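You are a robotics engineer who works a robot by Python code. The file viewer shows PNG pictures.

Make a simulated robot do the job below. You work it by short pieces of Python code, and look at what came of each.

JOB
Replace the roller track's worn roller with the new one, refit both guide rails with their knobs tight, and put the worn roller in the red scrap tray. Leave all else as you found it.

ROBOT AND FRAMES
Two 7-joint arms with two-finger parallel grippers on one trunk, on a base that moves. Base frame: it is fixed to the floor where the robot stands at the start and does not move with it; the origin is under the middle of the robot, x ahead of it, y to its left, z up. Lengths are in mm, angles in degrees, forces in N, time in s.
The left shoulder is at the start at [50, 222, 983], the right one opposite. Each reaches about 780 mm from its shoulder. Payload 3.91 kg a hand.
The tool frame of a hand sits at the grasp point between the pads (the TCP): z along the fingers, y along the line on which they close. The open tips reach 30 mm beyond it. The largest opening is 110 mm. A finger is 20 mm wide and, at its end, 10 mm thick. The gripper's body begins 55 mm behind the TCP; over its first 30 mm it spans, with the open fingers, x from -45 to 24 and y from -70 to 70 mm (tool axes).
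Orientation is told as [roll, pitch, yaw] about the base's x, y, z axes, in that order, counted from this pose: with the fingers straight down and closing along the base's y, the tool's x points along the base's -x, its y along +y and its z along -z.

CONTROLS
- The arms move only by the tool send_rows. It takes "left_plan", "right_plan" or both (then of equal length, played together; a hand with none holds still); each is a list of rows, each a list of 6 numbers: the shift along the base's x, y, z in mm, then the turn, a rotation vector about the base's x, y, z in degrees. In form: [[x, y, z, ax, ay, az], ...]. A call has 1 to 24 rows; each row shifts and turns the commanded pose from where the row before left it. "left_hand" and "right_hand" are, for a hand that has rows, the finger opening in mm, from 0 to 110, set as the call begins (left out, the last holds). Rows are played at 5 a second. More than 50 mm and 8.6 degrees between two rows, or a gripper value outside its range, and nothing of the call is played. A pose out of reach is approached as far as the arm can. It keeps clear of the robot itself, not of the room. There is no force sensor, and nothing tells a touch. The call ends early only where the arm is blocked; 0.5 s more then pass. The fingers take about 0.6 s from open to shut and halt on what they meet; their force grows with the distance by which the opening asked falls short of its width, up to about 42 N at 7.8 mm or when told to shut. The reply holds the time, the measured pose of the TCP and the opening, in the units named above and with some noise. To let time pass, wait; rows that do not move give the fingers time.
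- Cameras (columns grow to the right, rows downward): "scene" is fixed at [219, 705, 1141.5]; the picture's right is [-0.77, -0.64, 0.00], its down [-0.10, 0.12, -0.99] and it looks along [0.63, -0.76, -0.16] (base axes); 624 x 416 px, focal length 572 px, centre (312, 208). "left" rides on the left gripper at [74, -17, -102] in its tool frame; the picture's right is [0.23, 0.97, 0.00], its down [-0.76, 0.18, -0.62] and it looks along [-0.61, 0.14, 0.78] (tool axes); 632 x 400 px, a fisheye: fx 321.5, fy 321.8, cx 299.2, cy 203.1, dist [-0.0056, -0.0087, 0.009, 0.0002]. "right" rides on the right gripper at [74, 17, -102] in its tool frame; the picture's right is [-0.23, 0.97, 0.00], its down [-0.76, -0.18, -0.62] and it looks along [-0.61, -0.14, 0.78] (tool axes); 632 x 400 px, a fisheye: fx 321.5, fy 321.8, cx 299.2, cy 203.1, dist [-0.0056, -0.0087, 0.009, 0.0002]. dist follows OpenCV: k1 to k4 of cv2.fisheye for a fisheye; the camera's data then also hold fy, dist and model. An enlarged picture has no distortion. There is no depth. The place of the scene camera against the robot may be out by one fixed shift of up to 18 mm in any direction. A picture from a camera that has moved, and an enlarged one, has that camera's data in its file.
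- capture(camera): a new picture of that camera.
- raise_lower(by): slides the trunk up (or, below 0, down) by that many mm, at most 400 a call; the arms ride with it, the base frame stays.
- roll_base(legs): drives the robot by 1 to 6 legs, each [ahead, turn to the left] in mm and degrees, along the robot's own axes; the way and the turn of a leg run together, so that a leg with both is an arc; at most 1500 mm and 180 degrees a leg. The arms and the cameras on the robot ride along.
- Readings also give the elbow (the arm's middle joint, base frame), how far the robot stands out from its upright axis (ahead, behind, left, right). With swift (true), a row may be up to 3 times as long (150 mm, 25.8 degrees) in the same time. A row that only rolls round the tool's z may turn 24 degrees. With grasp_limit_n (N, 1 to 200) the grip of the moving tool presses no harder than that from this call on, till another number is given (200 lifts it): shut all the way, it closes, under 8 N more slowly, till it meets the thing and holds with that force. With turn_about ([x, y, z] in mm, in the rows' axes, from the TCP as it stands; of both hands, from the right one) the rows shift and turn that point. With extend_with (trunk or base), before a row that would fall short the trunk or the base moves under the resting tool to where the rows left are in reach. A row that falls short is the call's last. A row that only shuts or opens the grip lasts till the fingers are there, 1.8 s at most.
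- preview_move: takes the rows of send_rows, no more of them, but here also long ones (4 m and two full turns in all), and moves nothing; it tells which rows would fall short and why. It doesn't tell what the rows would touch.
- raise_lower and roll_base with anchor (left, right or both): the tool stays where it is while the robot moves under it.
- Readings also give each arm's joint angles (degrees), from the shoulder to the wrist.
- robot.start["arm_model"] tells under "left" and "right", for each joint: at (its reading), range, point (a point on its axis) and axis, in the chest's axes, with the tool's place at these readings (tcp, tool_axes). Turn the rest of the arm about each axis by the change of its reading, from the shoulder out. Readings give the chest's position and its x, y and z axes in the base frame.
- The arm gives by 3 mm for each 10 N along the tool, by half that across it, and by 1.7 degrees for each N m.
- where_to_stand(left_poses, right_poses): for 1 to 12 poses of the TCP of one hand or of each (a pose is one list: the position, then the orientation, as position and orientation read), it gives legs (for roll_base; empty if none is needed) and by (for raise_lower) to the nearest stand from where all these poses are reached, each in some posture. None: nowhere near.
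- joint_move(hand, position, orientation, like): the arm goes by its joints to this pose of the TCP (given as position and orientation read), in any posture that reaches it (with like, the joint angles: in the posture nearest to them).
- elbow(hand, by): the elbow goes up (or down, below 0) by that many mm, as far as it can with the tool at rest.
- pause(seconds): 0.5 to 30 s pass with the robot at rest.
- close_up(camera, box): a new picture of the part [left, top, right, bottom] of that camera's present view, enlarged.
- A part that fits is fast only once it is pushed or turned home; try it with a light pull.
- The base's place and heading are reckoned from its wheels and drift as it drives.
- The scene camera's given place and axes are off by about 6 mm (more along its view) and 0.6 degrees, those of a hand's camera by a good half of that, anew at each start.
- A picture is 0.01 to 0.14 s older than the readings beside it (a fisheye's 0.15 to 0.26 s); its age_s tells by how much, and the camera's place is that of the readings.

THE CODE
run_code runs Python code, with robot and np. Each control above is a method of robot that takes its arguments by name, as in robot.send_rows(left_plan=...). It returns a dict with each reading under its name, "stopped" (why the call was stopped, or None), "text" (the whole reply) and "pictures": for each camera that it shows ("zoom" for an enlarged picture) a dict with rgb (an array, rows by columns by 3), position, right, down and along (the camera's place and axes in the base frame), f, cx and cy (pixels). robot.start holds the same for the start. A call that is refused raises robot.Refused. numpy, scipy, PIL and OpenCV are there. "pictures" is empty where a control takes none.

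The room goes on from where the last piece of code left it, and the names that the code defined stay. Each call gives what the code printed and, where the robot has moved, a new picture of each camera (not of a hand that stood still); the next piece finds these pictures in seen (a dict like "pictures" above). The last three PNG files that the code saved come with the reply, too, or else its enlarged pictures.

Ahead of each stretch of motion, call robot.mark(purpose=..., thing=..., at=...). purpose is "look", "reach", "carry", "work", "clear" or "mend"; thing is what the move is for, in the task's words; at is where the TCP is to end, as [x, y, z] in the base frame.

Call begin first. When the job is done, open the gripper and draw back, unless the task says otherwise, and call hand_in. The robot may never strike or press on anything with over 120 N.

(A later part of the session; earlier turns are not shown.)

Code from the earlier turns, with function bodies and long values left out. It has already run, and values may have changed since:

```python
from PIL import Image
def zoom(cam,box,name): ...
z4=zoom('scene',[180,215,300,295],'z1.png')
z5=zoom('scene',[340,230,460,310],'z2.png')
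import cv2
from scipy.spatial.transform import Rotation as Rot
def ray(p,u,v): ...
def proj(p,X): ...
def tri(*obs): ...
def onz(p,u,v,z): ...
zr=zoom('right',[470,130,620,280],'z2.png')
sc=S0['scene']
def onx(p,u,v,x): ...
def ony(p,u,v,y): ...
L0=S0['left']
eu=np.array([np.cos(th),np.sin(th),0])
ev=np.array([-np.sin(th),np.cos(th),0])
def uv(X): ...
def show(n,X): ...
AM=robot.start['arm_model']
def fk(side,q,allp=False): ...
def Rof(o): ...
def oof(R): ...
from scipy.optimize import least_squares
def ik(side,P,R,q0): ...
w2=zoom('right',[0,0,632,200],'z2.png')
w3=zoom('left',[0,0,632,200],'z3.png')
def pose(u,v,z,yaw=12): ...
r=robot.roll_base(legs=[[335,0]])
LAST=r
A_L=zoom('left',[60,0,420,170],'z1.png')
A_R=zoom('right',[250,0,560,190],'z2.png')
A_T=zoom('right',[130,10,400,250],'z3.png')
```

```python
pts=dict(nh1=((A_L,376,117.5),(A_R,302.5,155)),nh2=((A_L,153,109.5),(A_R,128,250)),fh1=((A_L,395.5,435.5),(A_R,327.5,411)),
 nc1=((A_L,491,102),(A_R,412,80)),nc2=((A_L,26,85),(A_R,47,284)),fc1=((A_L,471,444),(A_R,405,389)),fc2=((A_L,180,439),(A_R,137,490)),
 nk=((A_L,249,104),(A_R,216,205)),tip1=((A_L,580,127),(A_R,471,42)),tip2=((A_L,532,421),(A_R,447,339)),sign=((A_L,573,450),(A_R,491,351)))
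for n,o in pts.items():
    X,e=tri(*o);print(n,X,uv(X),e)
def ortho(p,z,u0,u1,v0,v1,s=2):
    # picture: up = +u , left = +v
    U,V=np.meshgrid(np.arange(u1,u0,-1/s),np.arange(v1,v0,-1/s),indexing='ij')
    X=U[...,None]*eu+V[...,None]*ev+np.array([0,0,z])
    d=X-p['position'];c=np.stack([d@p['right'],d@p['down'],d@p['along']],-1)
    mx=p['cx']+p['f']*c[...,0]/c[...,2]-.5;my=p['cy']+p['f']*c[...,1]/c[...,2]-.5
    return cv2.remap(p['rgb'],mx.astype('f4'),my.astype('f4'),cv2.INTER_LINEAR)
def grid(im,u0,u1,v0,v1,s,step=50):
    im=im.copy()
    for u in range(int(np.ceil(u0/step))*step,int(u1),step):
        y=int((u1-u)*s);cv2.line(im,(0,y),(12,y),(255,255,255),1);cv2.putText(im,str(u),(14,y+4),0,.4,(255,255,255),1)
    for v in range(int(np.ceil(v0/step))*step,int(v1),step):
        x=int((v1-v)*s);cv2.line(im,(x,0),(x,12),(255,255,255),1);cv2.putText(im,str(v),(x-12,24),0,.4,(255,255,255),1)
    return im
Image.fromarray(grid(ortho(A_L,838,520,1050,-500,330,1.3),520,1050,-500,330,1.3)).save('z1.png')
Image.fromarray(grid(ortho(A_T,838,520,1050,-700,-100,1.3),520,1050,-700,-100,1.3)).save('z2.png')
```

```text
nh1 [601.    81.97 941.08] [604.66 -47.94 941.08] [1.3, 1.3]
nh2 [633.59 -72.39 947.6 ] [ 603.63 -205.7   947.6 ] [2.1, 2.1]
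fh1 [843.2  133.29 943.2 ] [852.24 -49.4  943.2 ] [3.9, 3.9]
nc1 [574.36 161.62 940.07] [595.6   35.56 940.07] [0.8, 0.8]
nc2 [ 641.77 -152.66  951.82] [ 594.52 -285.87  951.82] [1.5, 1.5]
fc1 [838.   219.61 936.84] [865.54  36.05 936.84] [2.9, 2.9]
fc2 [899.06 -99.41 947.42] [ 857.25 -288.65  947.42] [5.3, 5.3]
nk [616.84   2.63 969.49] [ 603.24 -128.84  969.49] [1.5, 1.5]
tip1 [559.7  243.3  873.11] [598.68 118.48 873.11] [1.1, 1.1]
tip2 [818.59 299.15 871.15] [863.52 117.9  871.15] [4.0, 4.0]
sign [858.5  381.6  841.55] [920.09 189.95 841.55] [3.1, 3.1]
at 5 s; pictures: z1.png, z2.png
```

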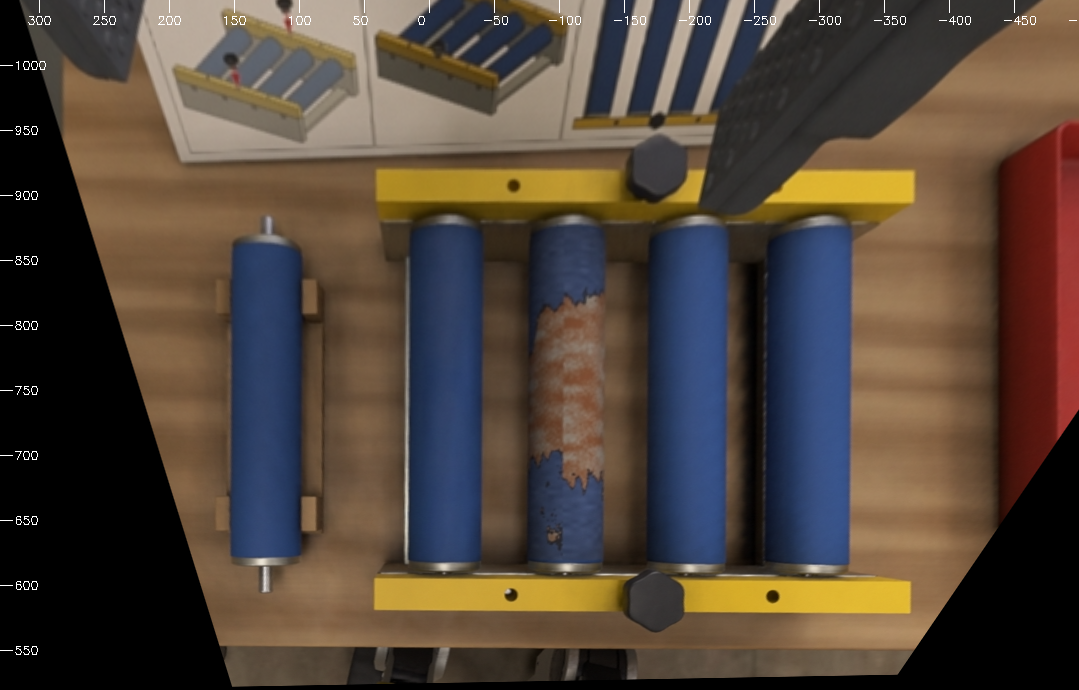

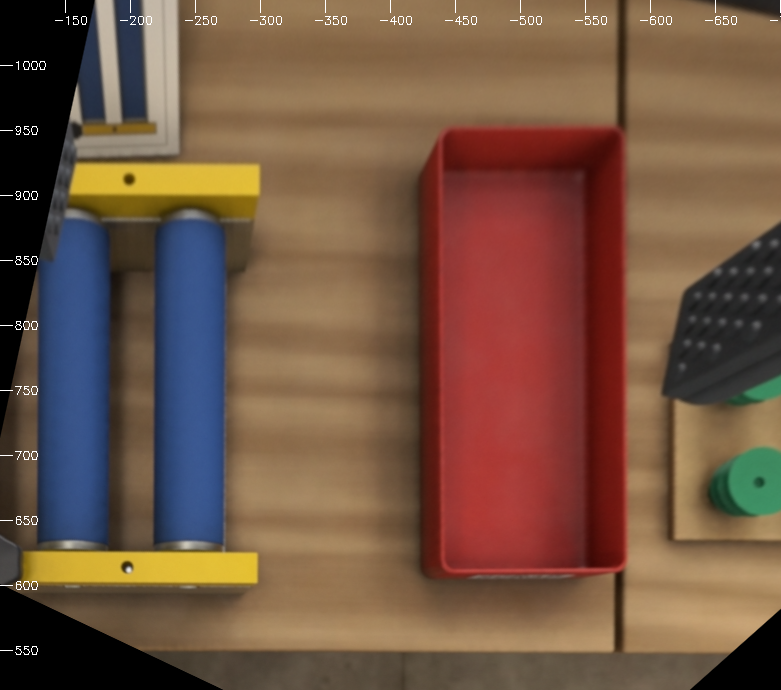

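```python
show('sign top right',min([onx(sc,187,139,x) for x in range(900,1200)],key=lambda X:abs(uv(X)[1]+228)))
rs=[robot.capture(camera='left') for i in range(8)]
print(rs[0].keys())
for r in rs:
    p=r['pictures']['left']
    print(r.get('clock'),r.get('left_position'),r.get('left_orientation'),p['position'],np.array(p['along'])*100,r.get('right_position'))
f1=zoom('left',[110,100,230,230],'z1.png')
f2=zoom('left',[370,150,490,280],'z2.png')
k1=zoom('scene',[375,235,445,282],'z3.png')
```

```text
sign top right [1107.      7.99 1101.57] uv [1083.29 -228.02 1101.57]
dict_keys(['stopped', 'text', 'taken', 'pictures'])
None None None [ 642.6  146.  1353.8] [ 60.73  14.4  -78.13] None
None None None [ 642.6  146.  1353.8] [ 60.73  14.4  -78.13] None
None None None [ 642.6  146.  1353.8] [ 60.73  14.4  -78.13] None
None None None [ 642.6  146.  1353.8] [ 60.73  14.4  -78.13] None
None None None [ 642.6  146.  1353.8] [ 60.73  14.4  -78.13] None
None None None [ 642.6  146.  1353.8] [ 60.73  14.4  -78.13] None
None None None [ 642.6  146.  1353.8] [ 60.73  14.4  -78.13] None
None None None [ 642.6  146.  1353.8] [ 60.73  14.4  -78.13] None
at 5 s; pictures: z1.png, z2.png, z3.png
```

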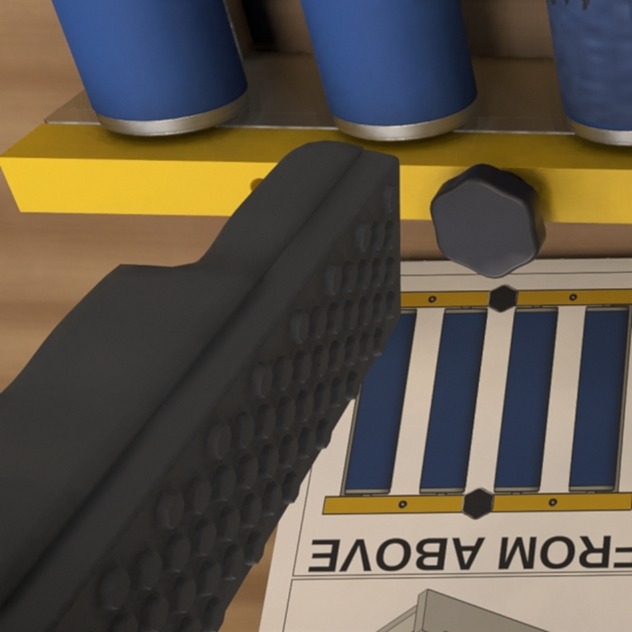

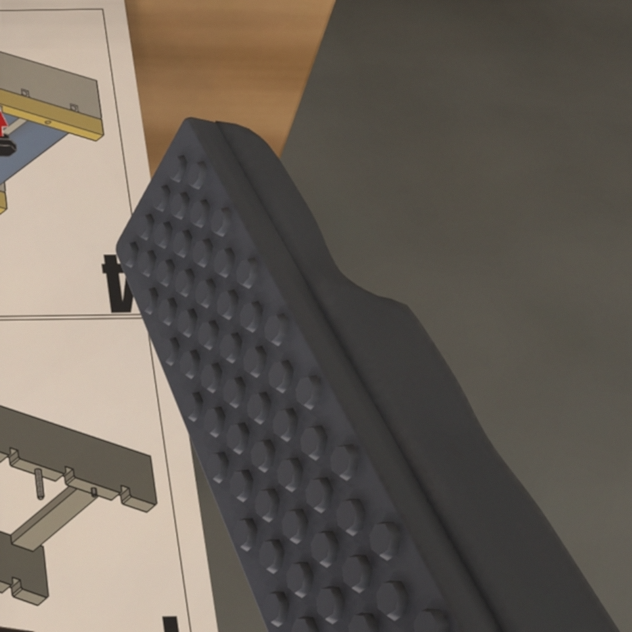

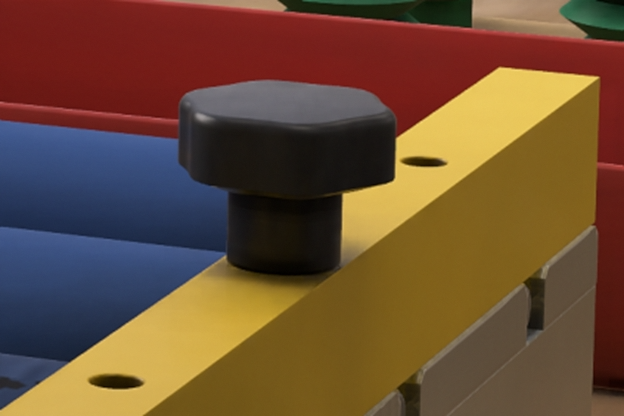

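```python
CAMT={'left':dict(position=np.array([74.,-17,-102]),right=np.array([0.2274,0.9738,0.]),down=np.array([-0.762,0.178,-0.6226]),along=np.array([-0.6063,0.1416,0.7826])),
      'right':dict(position=np.array([74.,17,-102]),right=np.array([-0.2274,0.9738,0.]),down=np.array([-0.762,-0.178,-0.6226]),along=np.array([-0.6063,-0.1416,0.7826]))}
def intool(p,side):
    q=dict(p);q.update(CAMT[side]);return q
t1=intool(f1,'left');t2=intool(f2,'left')
print(ony(t1,399,155,-54.9),ony(t1,400,325,-54.9))
print(ony(t2,188,118,54.9),ony(t2,117,248,54.9))
print('outer',onx(t2,265,135,10),onx(t2,340,275,10),onx(t2,408,305,10),onx(t2,500,465,10),onx(t2,616,628,10))
print('outer',onx(t1,300,146,10),onx(t1,198,262,10),onx(t1,120,265,10),onx(t1,0,395,10))
# knob size from the scene zoom
K=np.array([617,3,960.]);d=(K-k1['position'])@k1['along'];s=d/k1['f'];print('mm/px',s,'head',218*s,'neck',114*s,'head h',(197-132)*s/0.97,'hole',56*s)
print('rail top to knob top',(258-105)*s/0.975)
print('rail h',(225-77)*s*(d+110)/d)
kn_L=zoom('left',[150,0,260,40],'z1.png')
kn_R=zoom('right',[345,0,400,25],'z2.png')
fk_L=zoom('left',[175,115,225,160],'z3.png')
for w in(kn_L,kn_R,fk_L):print(w['f'],w['cx'],w['cy'])
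```

```text
[  9.66 -54.9   21.26] [ -9.95 -54.9   20.8 ]
[ 6.88 54.9  25.51] [-12.18  54.9   25.59]
outer [10.   60.47 19.38] [10.   59.49 -4.65] [10.   65.29 -7.42] [ 10.    64.34 -27.5 ] [ 10.    65.6  -42.97]
outer [ 10.   -63.22  18.26] [ 10.   -63.06  -4.91] [ 10.   -67.95  -7.49] [ 10.   -67.47 -26.  ]
mm/px 0.16075717646593649 head 35.04506446957416 neck 18.32631811711676 head h 10.772388113696776 hole 9.002401882092443
rail top to knob top 25.226510768500802
rail h 27.010598355146097
1374.7 816.7 1256.1
2357.6 -322.0 1954.8
2357.6 1087.9 827.2
at 5 s; pictures: z1.png, z2.png, z3.png
```

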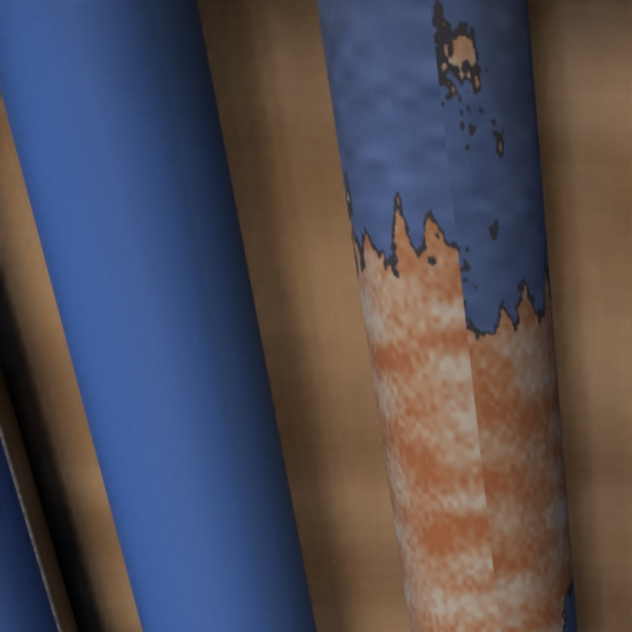

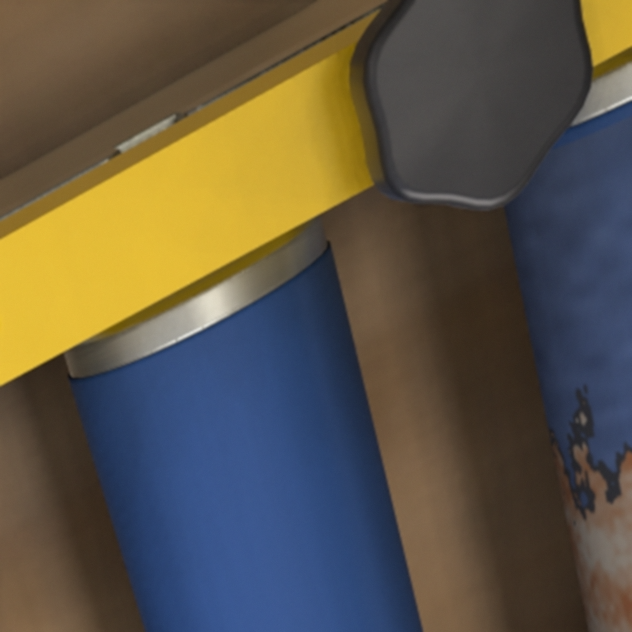

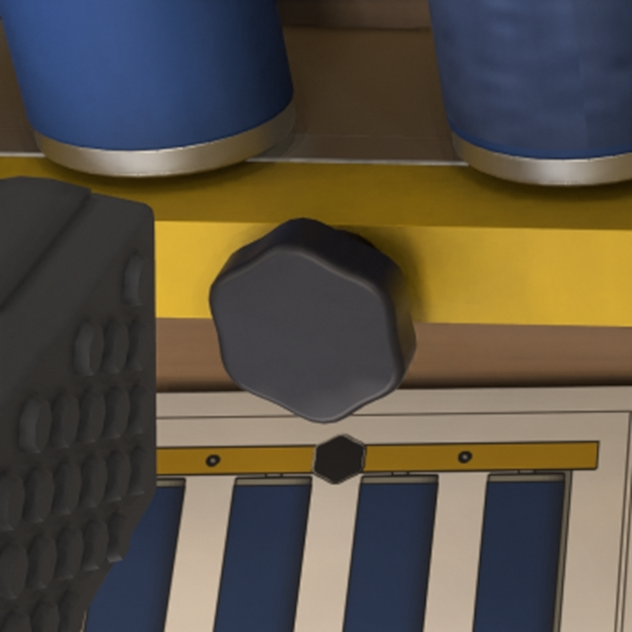

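```python
def oc(p,z,uc,vc,h=30,s=8):
    im=ortho(p,z,uc-h,uc+h,vc-h,vc+h,s).copy()
    c=int(h*s)
    for k in range(-int(h//10),int(h//10)+1):
        col=(255,0,0) if k==0 else (255,255,255)
        for j in range(-int(h//10),int(h//10)+1):
            cv2.drawMarker(im,(int(c+k*10*s),int(c+j*10*s)),(255,0,0) if (k==0 and j==0) else (0,255,255),0,7,1)
    return im
def gam(im,g=0.6):return (255*(im/255.)**g).astype('u1')
row1=np.hstack([oc(A_L,965,603,-127),oc(A_R,965,603,-127)])
row2=np.hstack([oc(fk_L,965,853,-127),oc(kn_R,965,603,-127)])
Image.fromarray(gam(np.vstack([row1,row2]))).save('z1.png')
```

```text
at 5 s; pictures: z1.png
```

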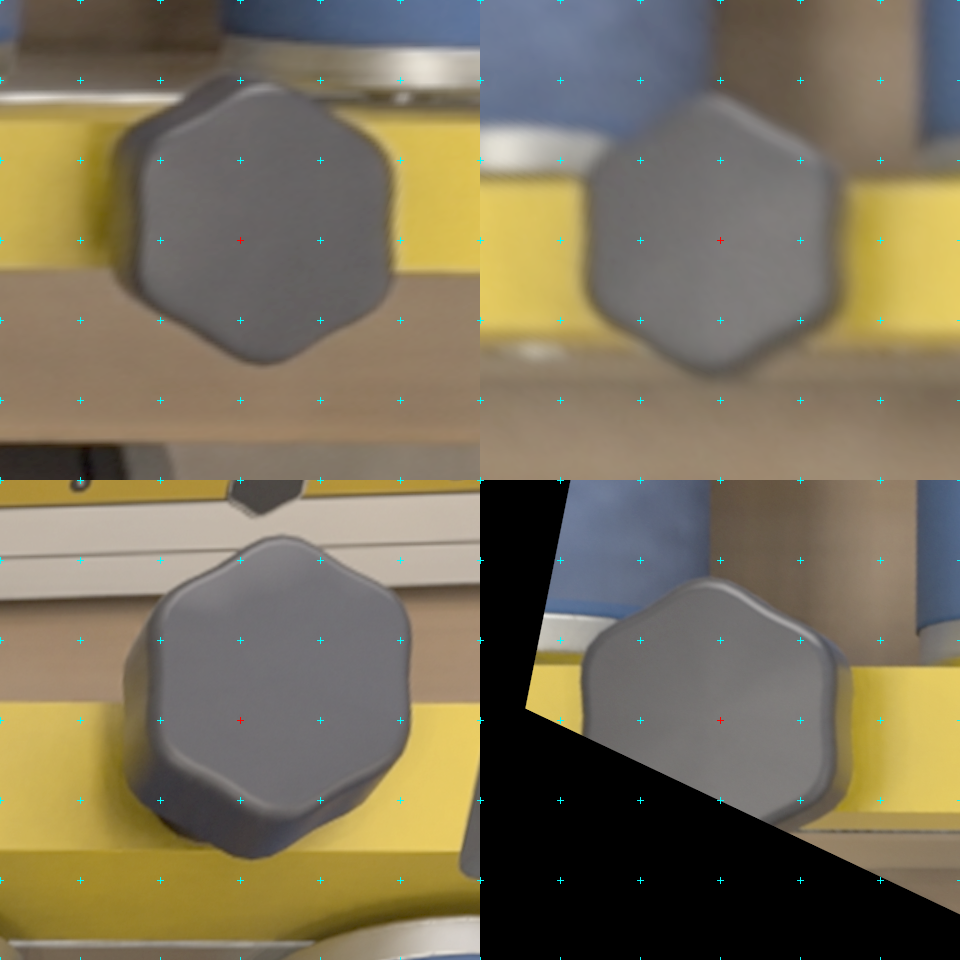

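```python
TH=12.3
def W(u,v,z):return u*eu+v*ev+np.array([0,0,z])
CMD={'left':np.array([716.7,162.3,1251.4,0.0]),'right':np.array([662.3,-130.0,1320.3,0.2])}
LOG=[]
def mkpath(start,wps,vmax=45,wmax=22,blend=40,ease=True):
    P=[np.array(start,float)]+[np.array(w,float) for w in wps]
    # round the corners
    D=[P[0]]
    for i in range(1,len(P)-1):
        a,b,c=P[i-1],P[i],P[i+1]
        la=max(np.linalg.norm((b-a)[:3]),1e-6);lc=max(np.linalg.norm((c-b)[:3]),1e-6)
        p0=b+(a-b)*min(.5,blend/la);p2=b+(c-b)*min(.5,blend/lc)
        for t in np.linspace(0,1,12):D.append((1-t)**2*p0+2*t*(1-t)*b+t*t*p2)
    D.append(P[-1]);D=np.array(D)
    d=np.diff(D,axis=0);s=np.r_[0,np.cumsum(np.maximum(np.linalg.norm(d[:,:3],axis=1)/vmax,np.abs(d[:,3])/wmax)+1e-9)]
    L=s[-1]
    n=max(1,int(np.ceil(L-1e-6)))
    w=np.ones(n)
    if ease and L>0.6:
        n=max(2,int(np.ceil(L+1.0)));w=np.ones(n);w[0]=.5;w[-1]=.35
        if n>4:w[-2]=.75
        while w.sum()<L:w=np.r_[w[:1],1,w[1:]]
    t=np.r_[0,np.cumsum(w)]/w.sum()*L
    Q=np.stack([np.interp(t,s,D[:,k]) for k in range(4)],1)
    return Q
def torows(Q):
    d=np.diff(Q,axis=0);return [[float(a),float(b),float(c),0.,0.,float(e)] for a,b,c,e in d]
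def wrap(a):return (a+180)%360-180
def rep(r,sides):
    for s in sides:
        m=np.array(r[s+'_position']);o=r[s+'_orientation']
        print(s,'t',r['clock'],'uvz',uv(m),'err',uv(m-CMD[s][:3]),'yaw',round(CMD[s][3],1),'oerr',o[0],o[1],round(wrap(o[2]-CMD[s][3]),2),'w',r[s+'_width'],'q',np.round(r[s+'_joint angles']).astype(int).tolist(),'chest',r['chest position'],'STOP '+str(r['stopped']) if r['stopped'] else '')
def play(Qs,hands=None,**kw):
    global LAST
    hands=hands or {}
    rows={s:torows(Q) for s,Q in Qs.items()}
    n=max(len(v) for v in rows.values())
    for s in rows:rows[s]+= [[0.]*6]*(n-len(rows[s]))
    for i in range(0,n,24):
        a={s+'_plan':rows[s][i:i+24] for s in rows}
        if i==0:a.update({s+'_hand':float(h) for s,h in hands.items() if h is not None})
        r=robot.send_rows(**a,**kw);LAST=r
        for s in rows:
            d=np.sum(rows[s][i:i+24],0);CMD[s]=CMD[s]+d[[0,1,2,5]]
            LOG.append((s,CMD[s].copy(),np.array(r[s+'_position']),np.array(r[s+'_orientation']),r[s+'_width']))
        rep(r,rows)
        if r['stopped']:print(r['text']);raise RuntimeError('stopped')
    return r
def go(side,wps,hand=None,vmax=45,wmax=22,blend=40,ease=True,**kw):
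    return play({side:mkpath(CMD[side],wps,vmax,wmax,blend,ease)},{side:hand},**kw)
def prev(side,wps,**k):
    rows=torows(mkpath(CMD[side],wps,**k));print(len(rows),'rows');print(robot.preview_move(**{side+'_plan':rows[:24]})['text'])
def P4(u,v,z,y):return np.r_[W(u,v,z),y]
def grip(side,w,**kw):return play({side:np.array([CMD[side],CMD[side]])},{side:w},**kw)
prev('right',[P4(604,-127,1035,TH-240)])
prev('right',[P4(604,-127,1035,TH-240),P4(604,-127,978,TH-240),P4(604,-127,980,TH+60)],wmax=100)
```

```text
12 rows
every row is in reach
13 rows
every row is in reach
at 5 s; pictures: scene
```

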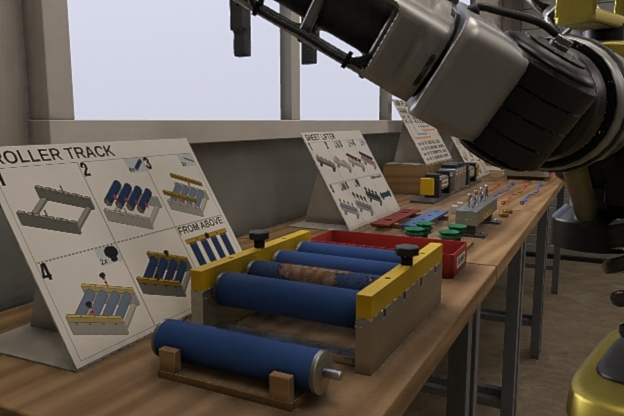

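```python
robot.mark(purpose="reach",thing="near guide rail's knob",at=W(604,-127,1020).tolist())
r=go('right',[P4(604,-127,1020,TH-240)],hand=56)
print(r['text'])
```

```text
Traceback (most recent call last):
  File "code18", line 2, in <module>
    r=go('right',[P4(604,-127,1020,TH-240)],hand=56)
  File "code17", line 50, in go
    return play({side:mkpath(CMD[side],wps,vmax,wmax,blend,ease)},{side:hand},**kw)
  File "code17", line 42, in play
    r=robot.send_rows(**a,**kw);LAST=r
Refused: row 1 steps farther than a row can; nothing moved
at 5 s; pictures: scene
```

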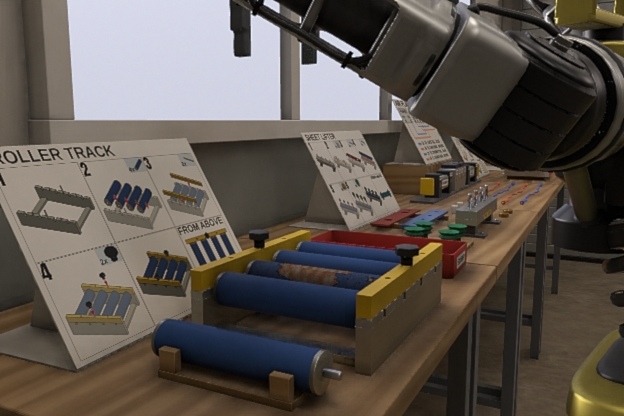

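```python
robot.mark(purpose="reach",thing="near guide rail's knob",at=W(604,-127,1020).tolist())
r=go('right',[P4(604,-127,1020,TH-240)],hand=56,wmax=18,swift=True)
print(r['text'])
```

```text
right t 9.1 uvz [ 604.92 -128.   1018.9 ] err [ 0.92 -1.   -1.1 ] yaw -227.7 oerr 0.2 0.1 0.0 w 56.4 q [152, -4, -128, 122, -31, 41, 121] chest [348.7, 0.5, 1162.0] 
clock: 9.1
left_position: [719.0, 161.4, 1250.2]
left_orientation: [0.0, 0.0, 0.1]
left_width: 109.7
left_joint angles: [125.1, 37.4, -82.0, 94.0, -57.4, 115.3, -113.8]
left_elbow: [596.8, 386.4, 1308.0]
right_position: [618.3, 3.8, 1018.9]
right_orientation: [0.2, 0.1, 132.3]
right_width: 56.4
right_joint angles: [151.7, -4.1, -128.5, 122.3, -30.7, 40.8, 121.0]
right_elbow: [551.9, -184.9, 1418.2]
right joints allow a turn about the tool's z of: [70.0, -330.0]
trunk travel left (down, up): [-404.0, 78.0]
robot x, y, heading: [350.9, 5.7, -0.0]
stands out: [415.0, 293.0, 453.0, 293.0]
chest position: [348.7, 0.5, 1162.0]
chest axes: [[1.0, 0.002, 0.0], [-0.002, 1.0, 0.0], [0.0, 0.0, 1.0]]
at 9 s; pictures: scene, right
```

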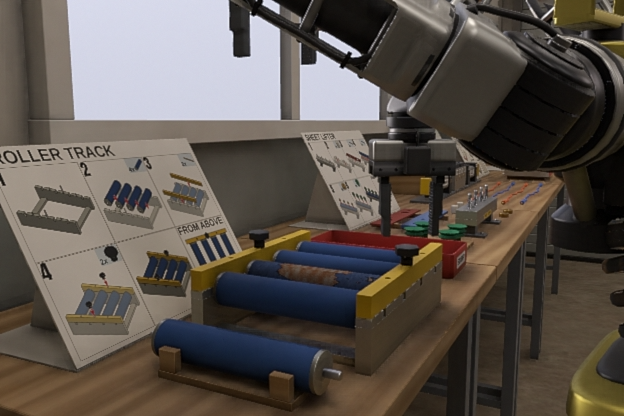

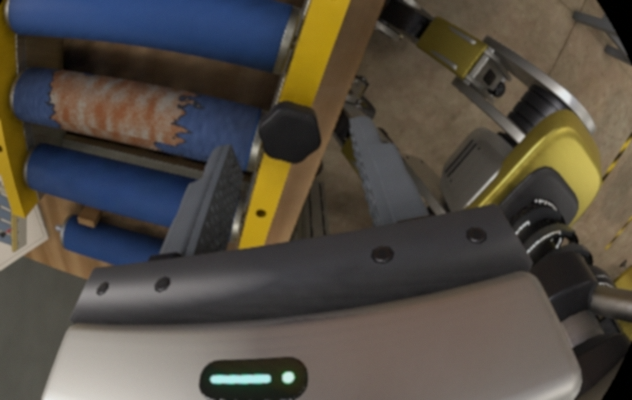

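```python
B1=zoom('right',[220,60,360,240],'z1.png')
B2=zoom('right',[170,110,440,260],'z2.png')
B3=zoom('scene',[350,195,470,275],'z3.png')
B4=robot.close_up(camera='right',box=[0,0,400,280])['pictures']['zoom']
print(B1['position'],B1['f'],B1['cx'],B1['cy'])
```

```text
[ 654.4  -62.8 1121.8] 1043.2 349.9 509.2
at 9 s; pictures: z1.png, z2.png, z3.png
```

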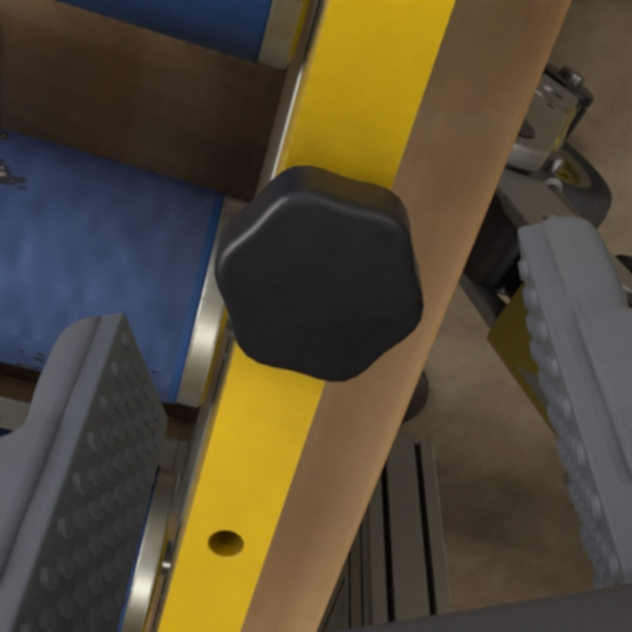

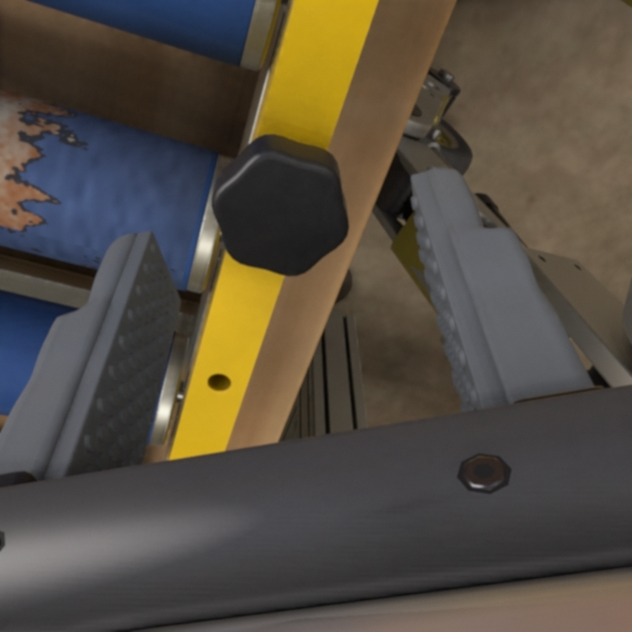

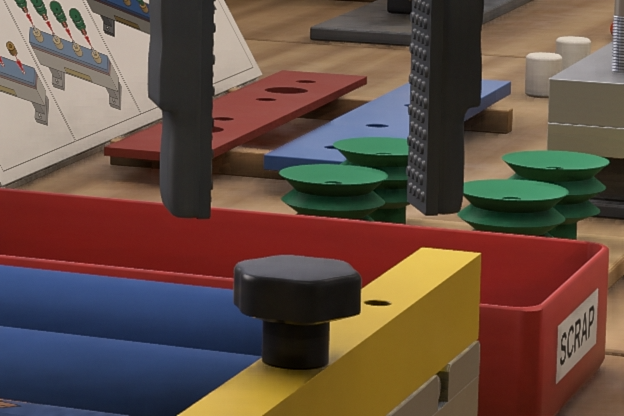

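```python
Image.fromarray(B4['rgb']).save('z1.png')
B5=zoom('right',[0,0,120,240],'z2.png')
C1=zoom('left',[60,0,420,170],'z3.png')
print(C1['position'],A_L['position'])
```

```text
[ 645.1  145.2 1352.8] [ 642.6  146.  1353.8]
at 9 s; pictures: z1.png, z2.png, z3.png
```

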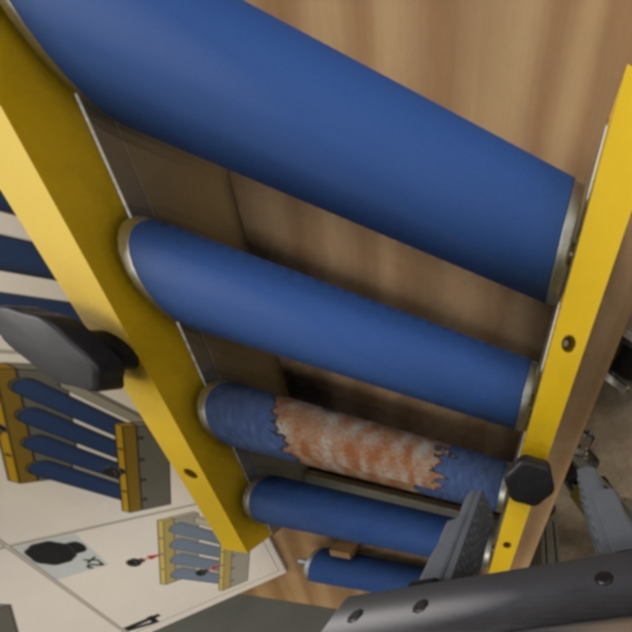

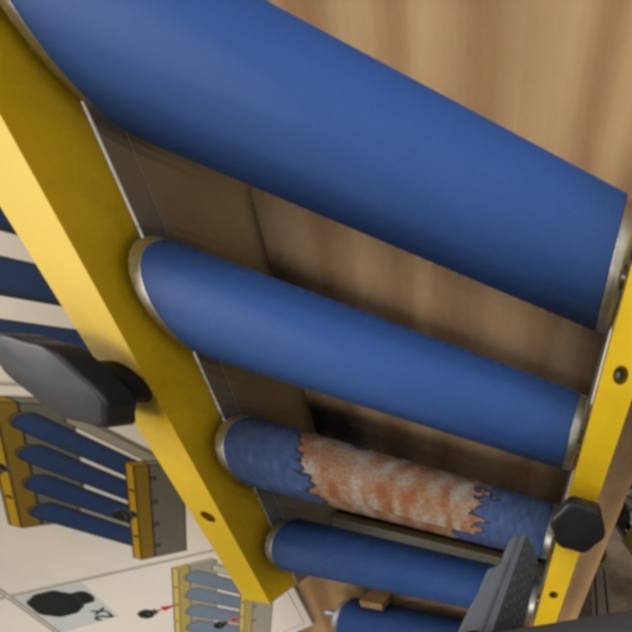

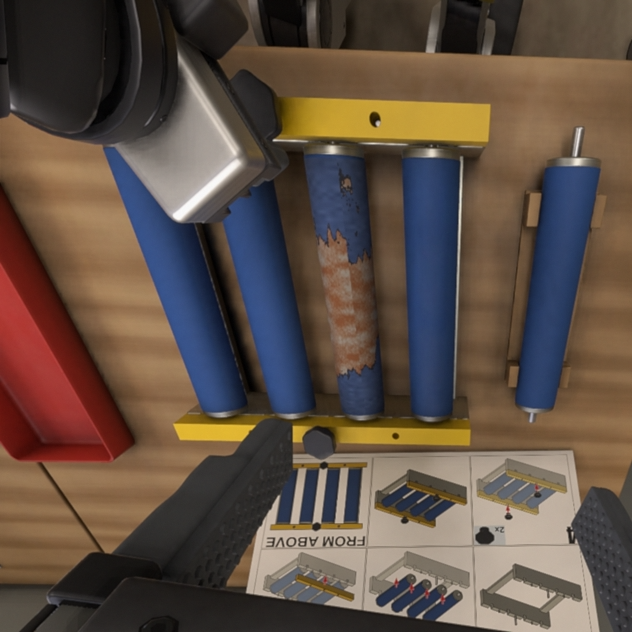

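```python
def axes(p):
    M=np.stack([p['right'],p['down'],p['along']],1).astype(float);U,_,V=np.linalg.svd(M);return U@V
def camT(side):
    c=CAMT[side];return c['position'],axes(c)
def toolpose(p,side):
    t,M=camT(side);Rt=axes(p)@M.T;return np.array(p['position'])-Rt@t,Rt
def corr(p,side,cal,dP=np.zeros(3),dR=np.zeros(3)):
    q=dict(p)
    if side=='scene':
        M=Rot.from_rotvec(np.radians(cal[3:])).as_matrix()@axes(p);pos=p['position']+cal[:3]
    else:
        P,Rt=toolpose(p,side);t,Mc=camT(side)
        Rt=Rot.from_rotvec(np.radians(dR)).as_matrix()@Rt
        pos=P+dP+Rt@(t+cal[:3]);M=Rt@Rot.from_rotvec(np.radians(cal[3:])).as_matrix()@Mc
    q.update(position=pos,right=M[:,0],down=M[:,1],along=M[:,2]);return q
PAR=dict(uc=(728,20),vc=(-127,20),yaw=(0,3),zt=(942,20),a=(124,10),b=(79,10),l=(160,10),w=(10,2),hk=(25.2,.7),tip=(28,3),dl=(1,.7))
def tp(P,du,dv,dz):
    c,s=np.cos(np.radians(P['yaw'])),np.sin(np.radians(P['yaw']))
    return W(P['uc']+c*du-s*dv,P['vc']+s*du+c*dv,P['zt']+dz)
def point(P,n):
    if callable(n):return n(P)
    sg=-1 if n[0]=='n' else 1
    if n[1]=='k':return tp(P,sg*P['a'],0,P['hk'])
    e=1 if n[-1]=='1' else -1
    if n[1]=='h':return tp(P,sg*P['a'],e*P['b'],0)
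    if n[1]=='o':return tp(P,sg*(P['a']+P['w']),e*P['l'],0)
    if n[1]=='i':return tp(P,sg*(P['a']-P['w']),e*P['l'],0)
OBS=[] # (picture, side, standstill id, point, u, v, sigma px)
def add(p,side,sid,sig,**k):
    for n,(u,v) in k.items():OBS.append((p,side,sid,n,u,v,sig))
add(z5,'scene',0,1.5,no1=(163,345),ni1=(86,333),nh1=(249,250),nh2=(430,121),no2=(532,71),ni2=(472,66))
add(k1,'scene',0,2,nh1=(116,381),nh2=(424,161),no2=(599,77),ni2=(499,68),nk=(288,103))
add(z4,'scene',0,1.5,fo1=(56,286),fi1=(113,293),fh1=(265,222),fh2=(540,122),fk=(412,87))
add(A_L,'left',1,1,nh1=(376,117.5),nh2=(153,109.5),fh1=(395.5,435.5),no1=(491,102),no2=(26,85),fo1=(471,444),fo2=(180,439),ni1=(489,143))
add(A_R,'right',2,1,nh1=(302.5,155),nh2=(128,250),fh1=(327.5,411),fh2=(196.5,462),no1=(412,80),ni1=(412,111),ni2=(56,303),fo1=(405,389),fo2=(137,490))
add(A_T,'right',2,1,nh2=(483,86),fh2=(579.5,387.5),ni2=(379,161),fo2=(497,429))
add(B1,'right',3,1.2,nh1=(226,543))
add(B4,'right',3,1,nh2=(568,343),fh1=(190.5,474),no2=(629,65))
def addo(p,side,sid,sig,n,u,v,z):
    x=proj(p,W(u,v,z));OBS.append((p,side,sid,n,x[0],x[1],sig))
addo(A_L,'left',1,1,'nk',603+2.0,-127-3.2,965)
addo(A_R,'right',2,1,'nk',603+0.7,-127+1.1,965)
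addo(fk_L,'left',1,3,'fk',853+5.6,-127-5.3,965)
# finger corners in the hand cameras: (picture, side, width, sx, sy, u, v, sigma)
FOBS=[(f1,'left',109.8,1,-1,399,155,4),(f1,'left',109.8,-1,-1,400,325,5),(f2,'left',109.8,1,1,188,118,4),(f2,'left',109.8,-1,1,117,248,4),
      (B1,'right',56.2,1,-1,123,314,3),(B1,'right',56.2,-1,-1,167,421,4),(B1,'right',56.2,1,1,519,229,3)]
# finger corners in the scene camera: (picture, hand picture, side, standstill, width, sx, sy, u, v, sigma)
SOBS=[]
Image.fromarray(gam(oc(B1,968,604,-127,25,12))).save('z1.png')
zz=zoom('scene',[375,225,445,250],'z2.png')
Pt,Rt=toolpose(B1,'right')
for sx in(1,-1):
    for sy in(1,-1):print(sx,sy,proj(zz,Pt+Rt@np.array([10*sx,29*sy,28])))
```

```text
1 1 [493.51  84.56]
1 -1 [135.52  89.47]
-1 1 [525.39 108.03]
-1 -1 [158.64 113.13]
at 9 s; pictures: z1.png, z2.png
```

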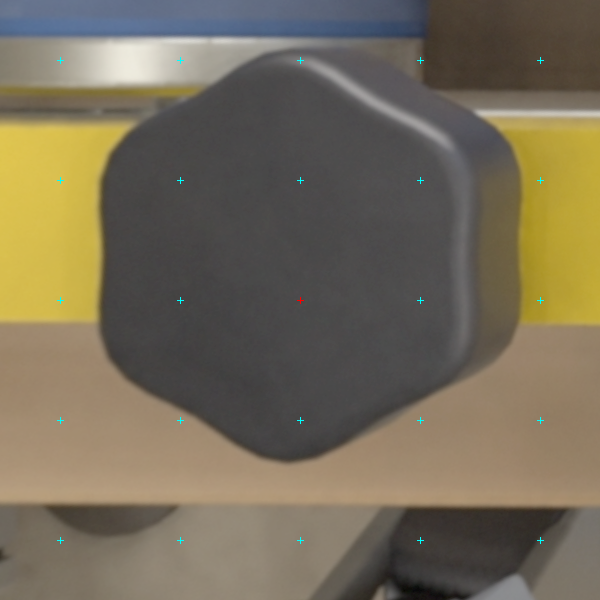

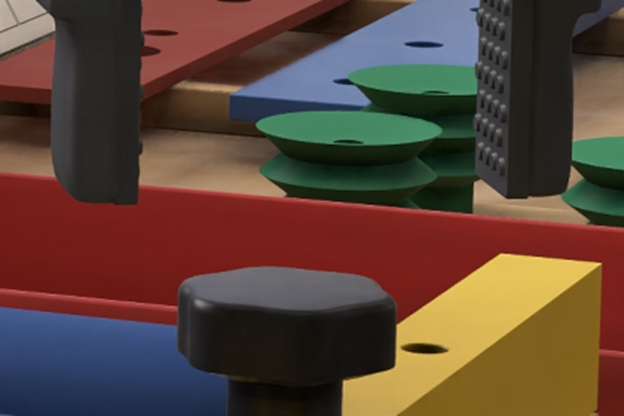

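```python
addo(B1,'right',3,2,'nk',607.8,-126,968)
SOBS=[(zz,B1,'right',3,56.2,-1,-1,137,204,3),(zz,B1,'right',3,56.2,-1,1,507,198,3),(zz,B1,'right',3,56.2,1,1,477,177,3)]
def solve(verbose=True,spos=0.7,srot=0.08):
    global P_,CAL,SD
    names=list(PAR);sids=sorted({o[2] for o in OBS if o[1]!='scene'}|{o[3] for o in SOBS})
    def unpack(x):
        P={n:PAR[n][0]+x[i] for i,n in enumerate(names)};k=len(names)
        cal=dict(left=x[k:k+6],right=x[k+6:k+12],scene=x[k+12:k+18]);k+=18
        sd={s:x[k+6*i:k+6*i+6] for i,s in enumerate(sids)};sd[0]=np.zeros(6)
        return P,cal,sd
    sig=np.r_[[PAR[n][1] for n in names],[2.5]*3,[.3]*3,[2.5]*3,[.3]*3,[15]*3,[.6]*3,([spos]*3+[srot]*3)*len(sids)]
    def f(x,raw=False):
        P,cal,sd=unpack(x);R=[];N=[]
        for p,side,sid,n,u,v,s in OBS:
            q=corr(p,side,cal[side],sd[sid][:3],sd[sid][3:]);R.append((proj(q,point(P,n))-[u,v])/s);N.append((side,sid,n if isinstance(n,str) else n.__name__))
        for p,side,w,sx,sy,u,v,s in FOBS:
            q=corr(p,side,cal[side]);Pt,Rt=toolpose(p,side)
            R.append((proj(q,Pt+Rt@np.array([9.8*sx,sy*(w/2+P['dl']),P['tip']]))-[u,v])/s);N.append((side,'finger',sx,sy))
        for p,hp,side,sid,w,sx,sy,u,v,s in SOBS:
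            q=corr(p,'scene',cal['scene']);Pt,Rt=toolpose(hp,side)
            R.append((proj(q,Pt+sd[sid][:3]+Rt@np.array([9.8*sx,sy*(w/2+P['dl']),P['tip']]))-[u,v])/s);N.append(('scene finger',sid,sx,sy))
        if raw:return R,N
        return np.r_[np.ravel(R),x/sig]
    s=least_squares(f,np.zeros(len(sig)),x_scale=sig,loss='soft_l1',f_scale=2)
    P_,CAL,SD=unpack(s.x);C=np.sqrt(np.diag(np.linalg.inv(s.jac.T@s.jac)))
    print({n:(round(float(P_[n]),2),round(float(C[i]),2)) for i,n in enumerate(names)})
    for k in CAL:print(k,CAL[k])
    if verbose:
        for k in SD:print('sid',k,SD[k])
    R,N=f(s.x,True);print('rms',np.sqrt(np.mean(np.square(R))))
    for r_,n in zip(R,N):
        if np.abs(r_).max()>2:print('  res',n,r_)
    print('near knob',uv(point(P_,'nk')),'far knob',uv(point(P_,'fk')))
solve()
```

```text
{'uc': (728.1, 0.7), 'vc': (-126.13, 0.68), 'yaw': (0.05, 0.17), 'zt': (948.72, 2.1), 'a': (122.16, 0.4), 'b': (78.11, 0.3), 'l': (160.26, 0.49), 'w': (9.36, 0.13), 'hk': (25.83, 0.27), 'tip': (28.68, 1.91), 'dl': (0.68, 0.22)}
left [ 2.37 -0.15  3.5  -0.08 -0.01 -0.38]
right [-1.36  2.99 -3.8   0.28 -0.29  0.  ]
scene [ 4.55 -9.42  7.48 -0.18 -0.24 -0.15]
sid 1 [ 0.3  -0.81 -0.42 -0.02 -0.01  0.05]
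sid 2 [-0.31  0.25  1.07  0.05  0.02  0.22]
sid 3 [ 0.    0.51 -0.5   0.09 -0.04 -0.25]
sid 0 [0. 0. 0. 0. 0. 0.]
rms 4.215252826145388
  res ('left', 1, 'ni1') [ 0.06 -2.97]
  res ('right', 3, 'nh2') [-1.04 -4.25]
  res ('right', 3, 'no2') [43.06  6.01]
near knob [ 605.94 -126.23  974.55] far knob [ 850.26 -126.03  974.55]
at 9 s; pictures: none, as the robot has not moved
```

```python
OBS[:]=[o for o in OBS if not(o[0] is B4 and o[3]=='no2')]
solve()
def C(p,side):return corr(p,side,CAL[side])
def overlay(p,side,pts,name=None,sc_=1):
    im=p['rgb'].copy();q=C(p,side)
    for X in pts:
        x=proj(q,X)
        if np.all(np.abs(x)<5000):cv2.drawMarker(im,(int(x[0]),int(x[1])),(255,0,0),0,9,1)
    if name:Image.fromarray(im).save(name)
    return im
allp=[point(P_,n) for n in 'nh1 nh2 fh1 fh2 no1 no2 ni1 ni2 fo1 fo2 fi1 fi2 nk fk'.split()]
overlay(B4,'right',allp,'z1.png');overlay(B1,'right',allp,'z2.png');
print(B4['f'],B4['cx'],B4['cy'])
```

```text
{'uc': (727.74, 0.69), 'vc': (-125.77, 0.66), 'yaw': (-0.15, 0.16), 'zt': (948.21, 2.21), 'a': (122.49, 0.37), 'b': (78.39, 0.28), 'l': (160.32, 0.45), 'w': (9.51, 0.13), 'hk': (25.74, 0.27), 'tip': (29.6, 2.06), 'dl': (1.02, 0.22)}
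left [ 2.96 -0.06  3.55 -0.1  -0.04 -0.25]
right [-0.37  2.7  -5.44  0.15 -0.22 -0.08]
scene [ 5.01 -6.24  7.68 -0.16 -0.23 -0.32]
sid 1 [ 0.3  -0.43 -0.21 -0.01 -0.02  0.03]
sid 2 [-0.04 -0.15  0.19 -0.02 -0.    0.03]
sid 3 [-0.27  0.62 -0.01  0.01 -0.01 -0.03]
sid 0 [0. 0. 0. 0. 0. 0.]
rms 0.5476566204951491
  res ('left', 1, 'ni1') [-0.1  -2.54]
near knob [ 605.25 -125.46  973.95] far knob [ 850.23 -126.08  973.95]
250.3 536.6 536.6
at 9 s; pictures: z1.png, z2.png
```

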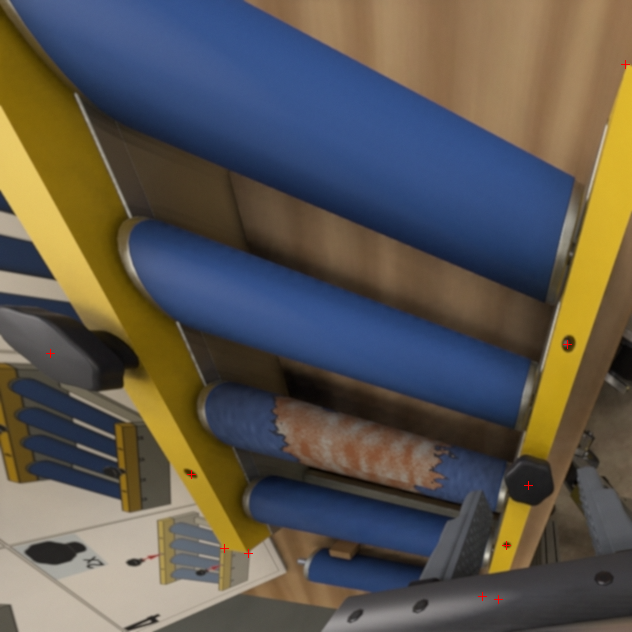

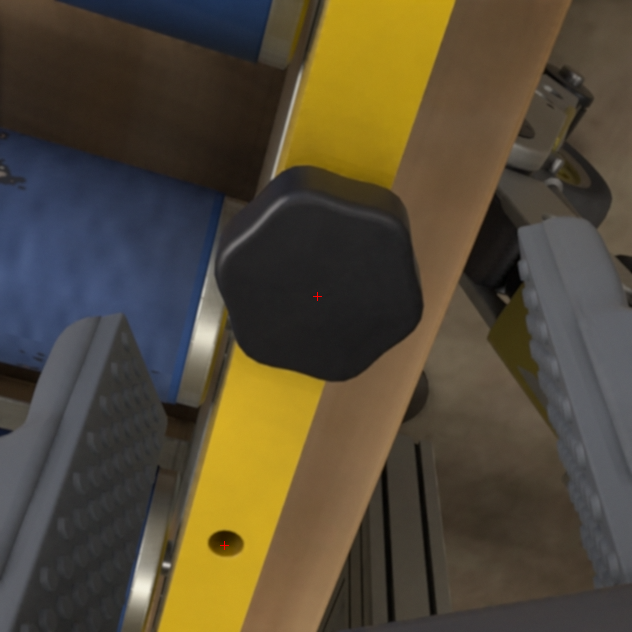

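```python
print('hand from camera',uv(toolpose(B1,'right')[0]+SD[3][:3]))
robot.mark(purpose="reach",thing="near guide rail's knob",at=W(605,-125,986).tolist())
r=go('right',[P4(605,-125,986.5,TH-240)],vmax=15)
D1=zoom('right',[200,90,400,250],'z1.png')
D2=zoom('scene',[370,225,450,278],'z2.png')
print('hand from camera',uv(toolpose(D1,'right')[0]))
Image.fromarray(gam(oc(C(D1,'right'),974,605,-125,25,12))).save('z3.png')
```

```text
hand from camera [ 603.28 -127.91 1019.58]
right t 10.3 uvz [ 605.58 -124.98  985.7 ] err [ 0.58  0.02 -0.8 ] yaw -227.7 oerr 0.2 0.1 0.0 w 56.4 q [149, -9, -132, 122, -32, 35, 122] chest [348.7, 0.5, 1162.0] 
hand from camera [ 605.37 -127.15  986.59]
at 10 s; pictures: scene, right, z1.png, z2.png, z3.png
```

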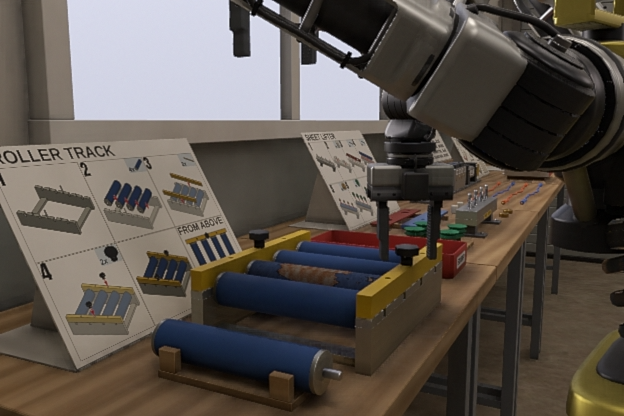

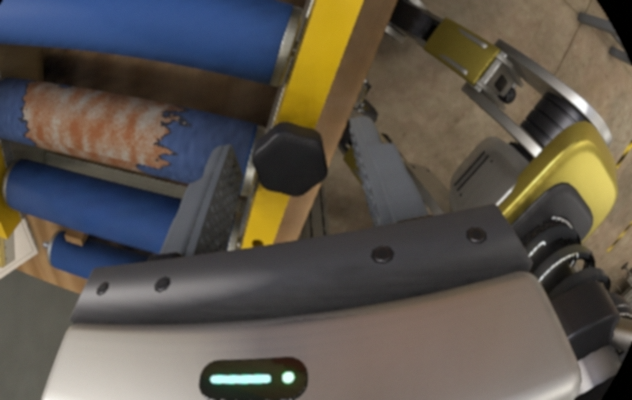

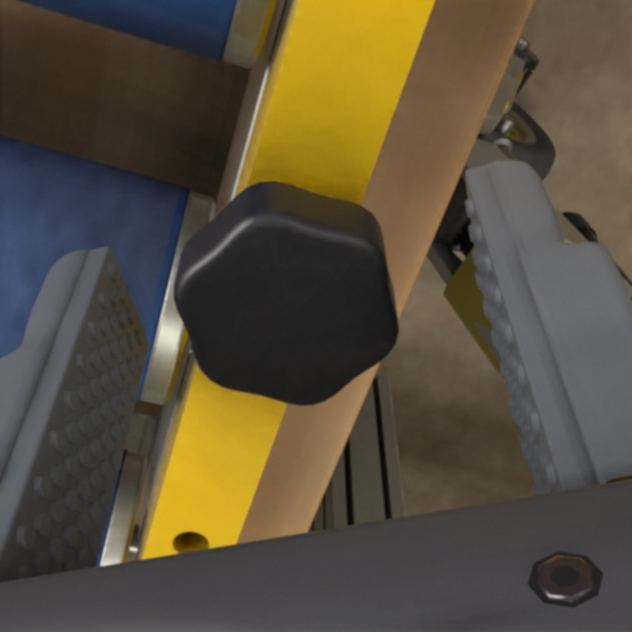

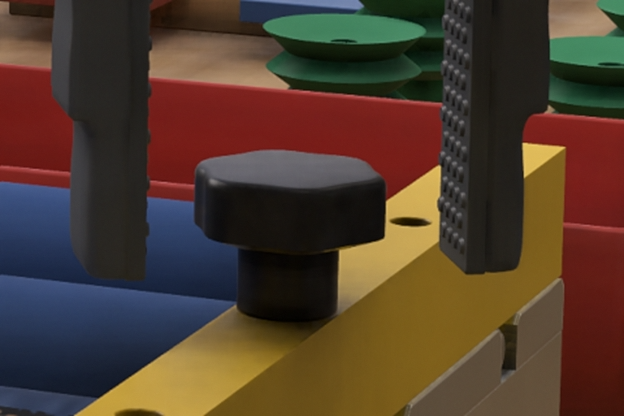

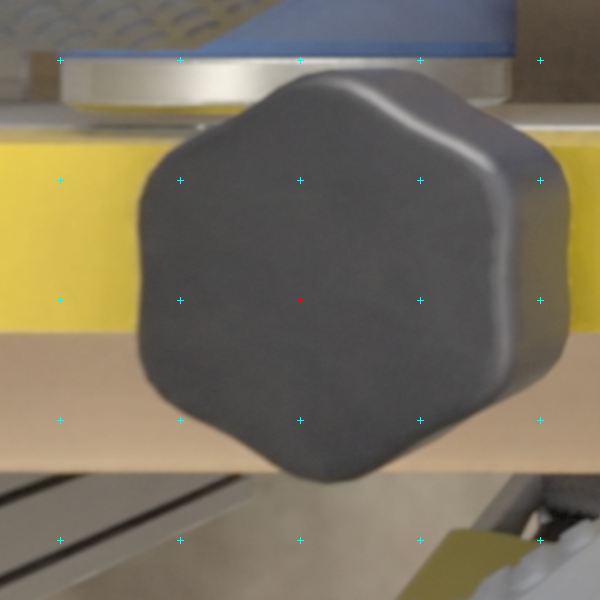

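```python
robot.mark(purpose="work",thing="near guide rail's knob",at=W(606.4,-125.2,986.5).tolist())
tgt=P4(606.4,-125.2,986.5,TH-240)
r=play({'right':np.array([CMD['right'],tgt,tgt,tgt,tgt])},{'right':20})
def spin(side,ang,dz=0,wmax=22,hand=None,**kw):
    t=CMD[side]+[0,0,dz,ang]
    return go(side,[t],hand=hand,wmax=wmax,**kw)
r=spin('right',40,wmax=8)
E1=zoom('right',[200,90,400,250],'z1.png')
E2=zoom('scene',[370,225,450,278],'z2.png')
```

```text
right t 11.2 uvz [ 607.52 -125.91  987.1 ] err [ 1.12 -0.71  0.6 ] yaw -227.7 oerr 0.2 0.1 0.0 w 32.8 q [149, -9, -132, 122, -32, 35, 122] chest [348.7, 0.5, 1162.0] 
right t 12.9 uvz [ 607.68 -125.64  987.2 ] err [ 1.28 -0.44  0.7 ] yaw -187.7 oerr 0.2 0.2 -0.3 w 32.8 q [141, -3, -127, 122, -47, 41, 95] chest [348.8, 0.5, 1162.1]
at 13 s; pictures: scene, right, z1.png, z2.png
```

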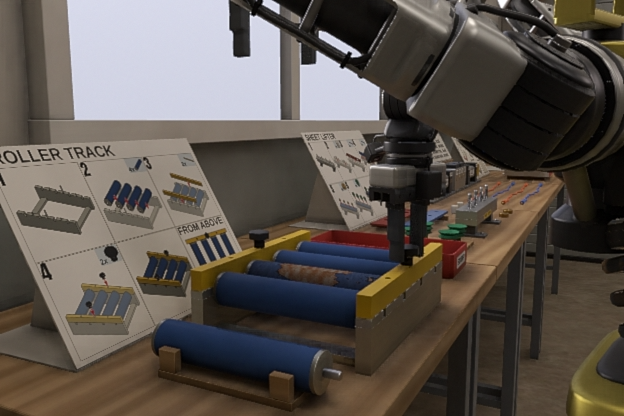

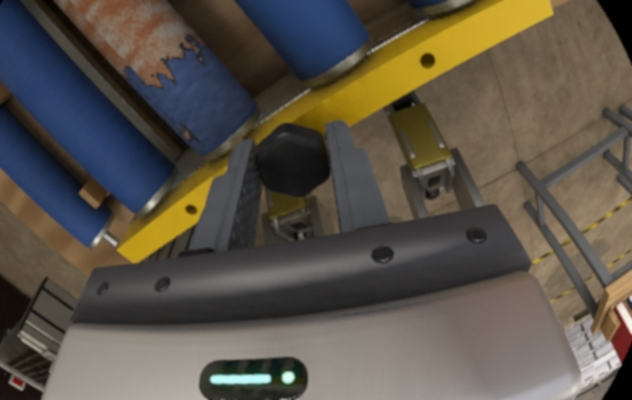

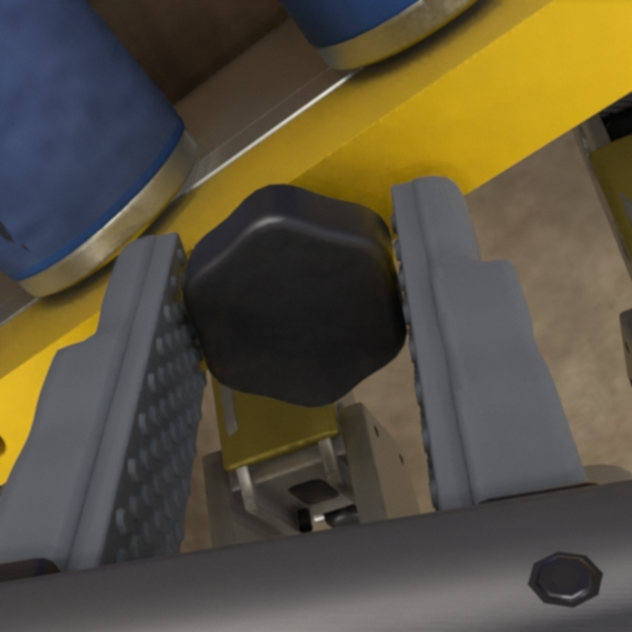

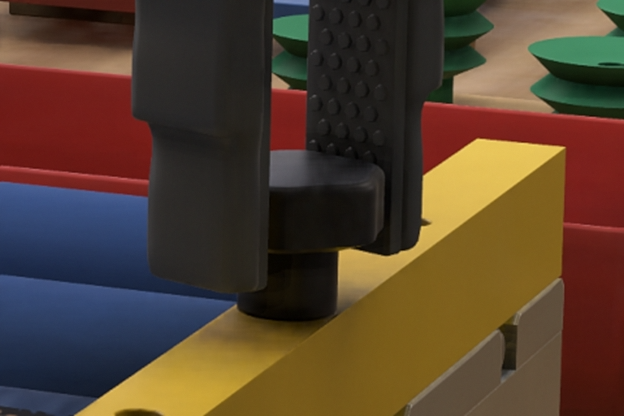

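```python
r=spin('right',260,wmax=20)
print([l for l in r['text'].split('\n') if 'allow' in l])
E3=zoom('right',[200,90,400,250],'z1.png')
E4=zoom('scene',[370,225,450,278],'z2.png')
E5=zoom('right',[0,0,632,280],'z3.png')
```

```text
right t 16.2 uvz [ 606.84 -126.68  987.5 ] err [ 0.44 -1.48  1.  ] yaw 72.3 oerr 0.1 0.0 0.0 w 32.8 q [109, 12, -102, 122, -78, 73, -146] chest [348.6, 0.6, 1161.6] 
["right joints allow a turn about the tool's z of: [360.0, -20.0]"]
at 16 s; pictures: scene, right, z1.png, z2.png, z3.png
```

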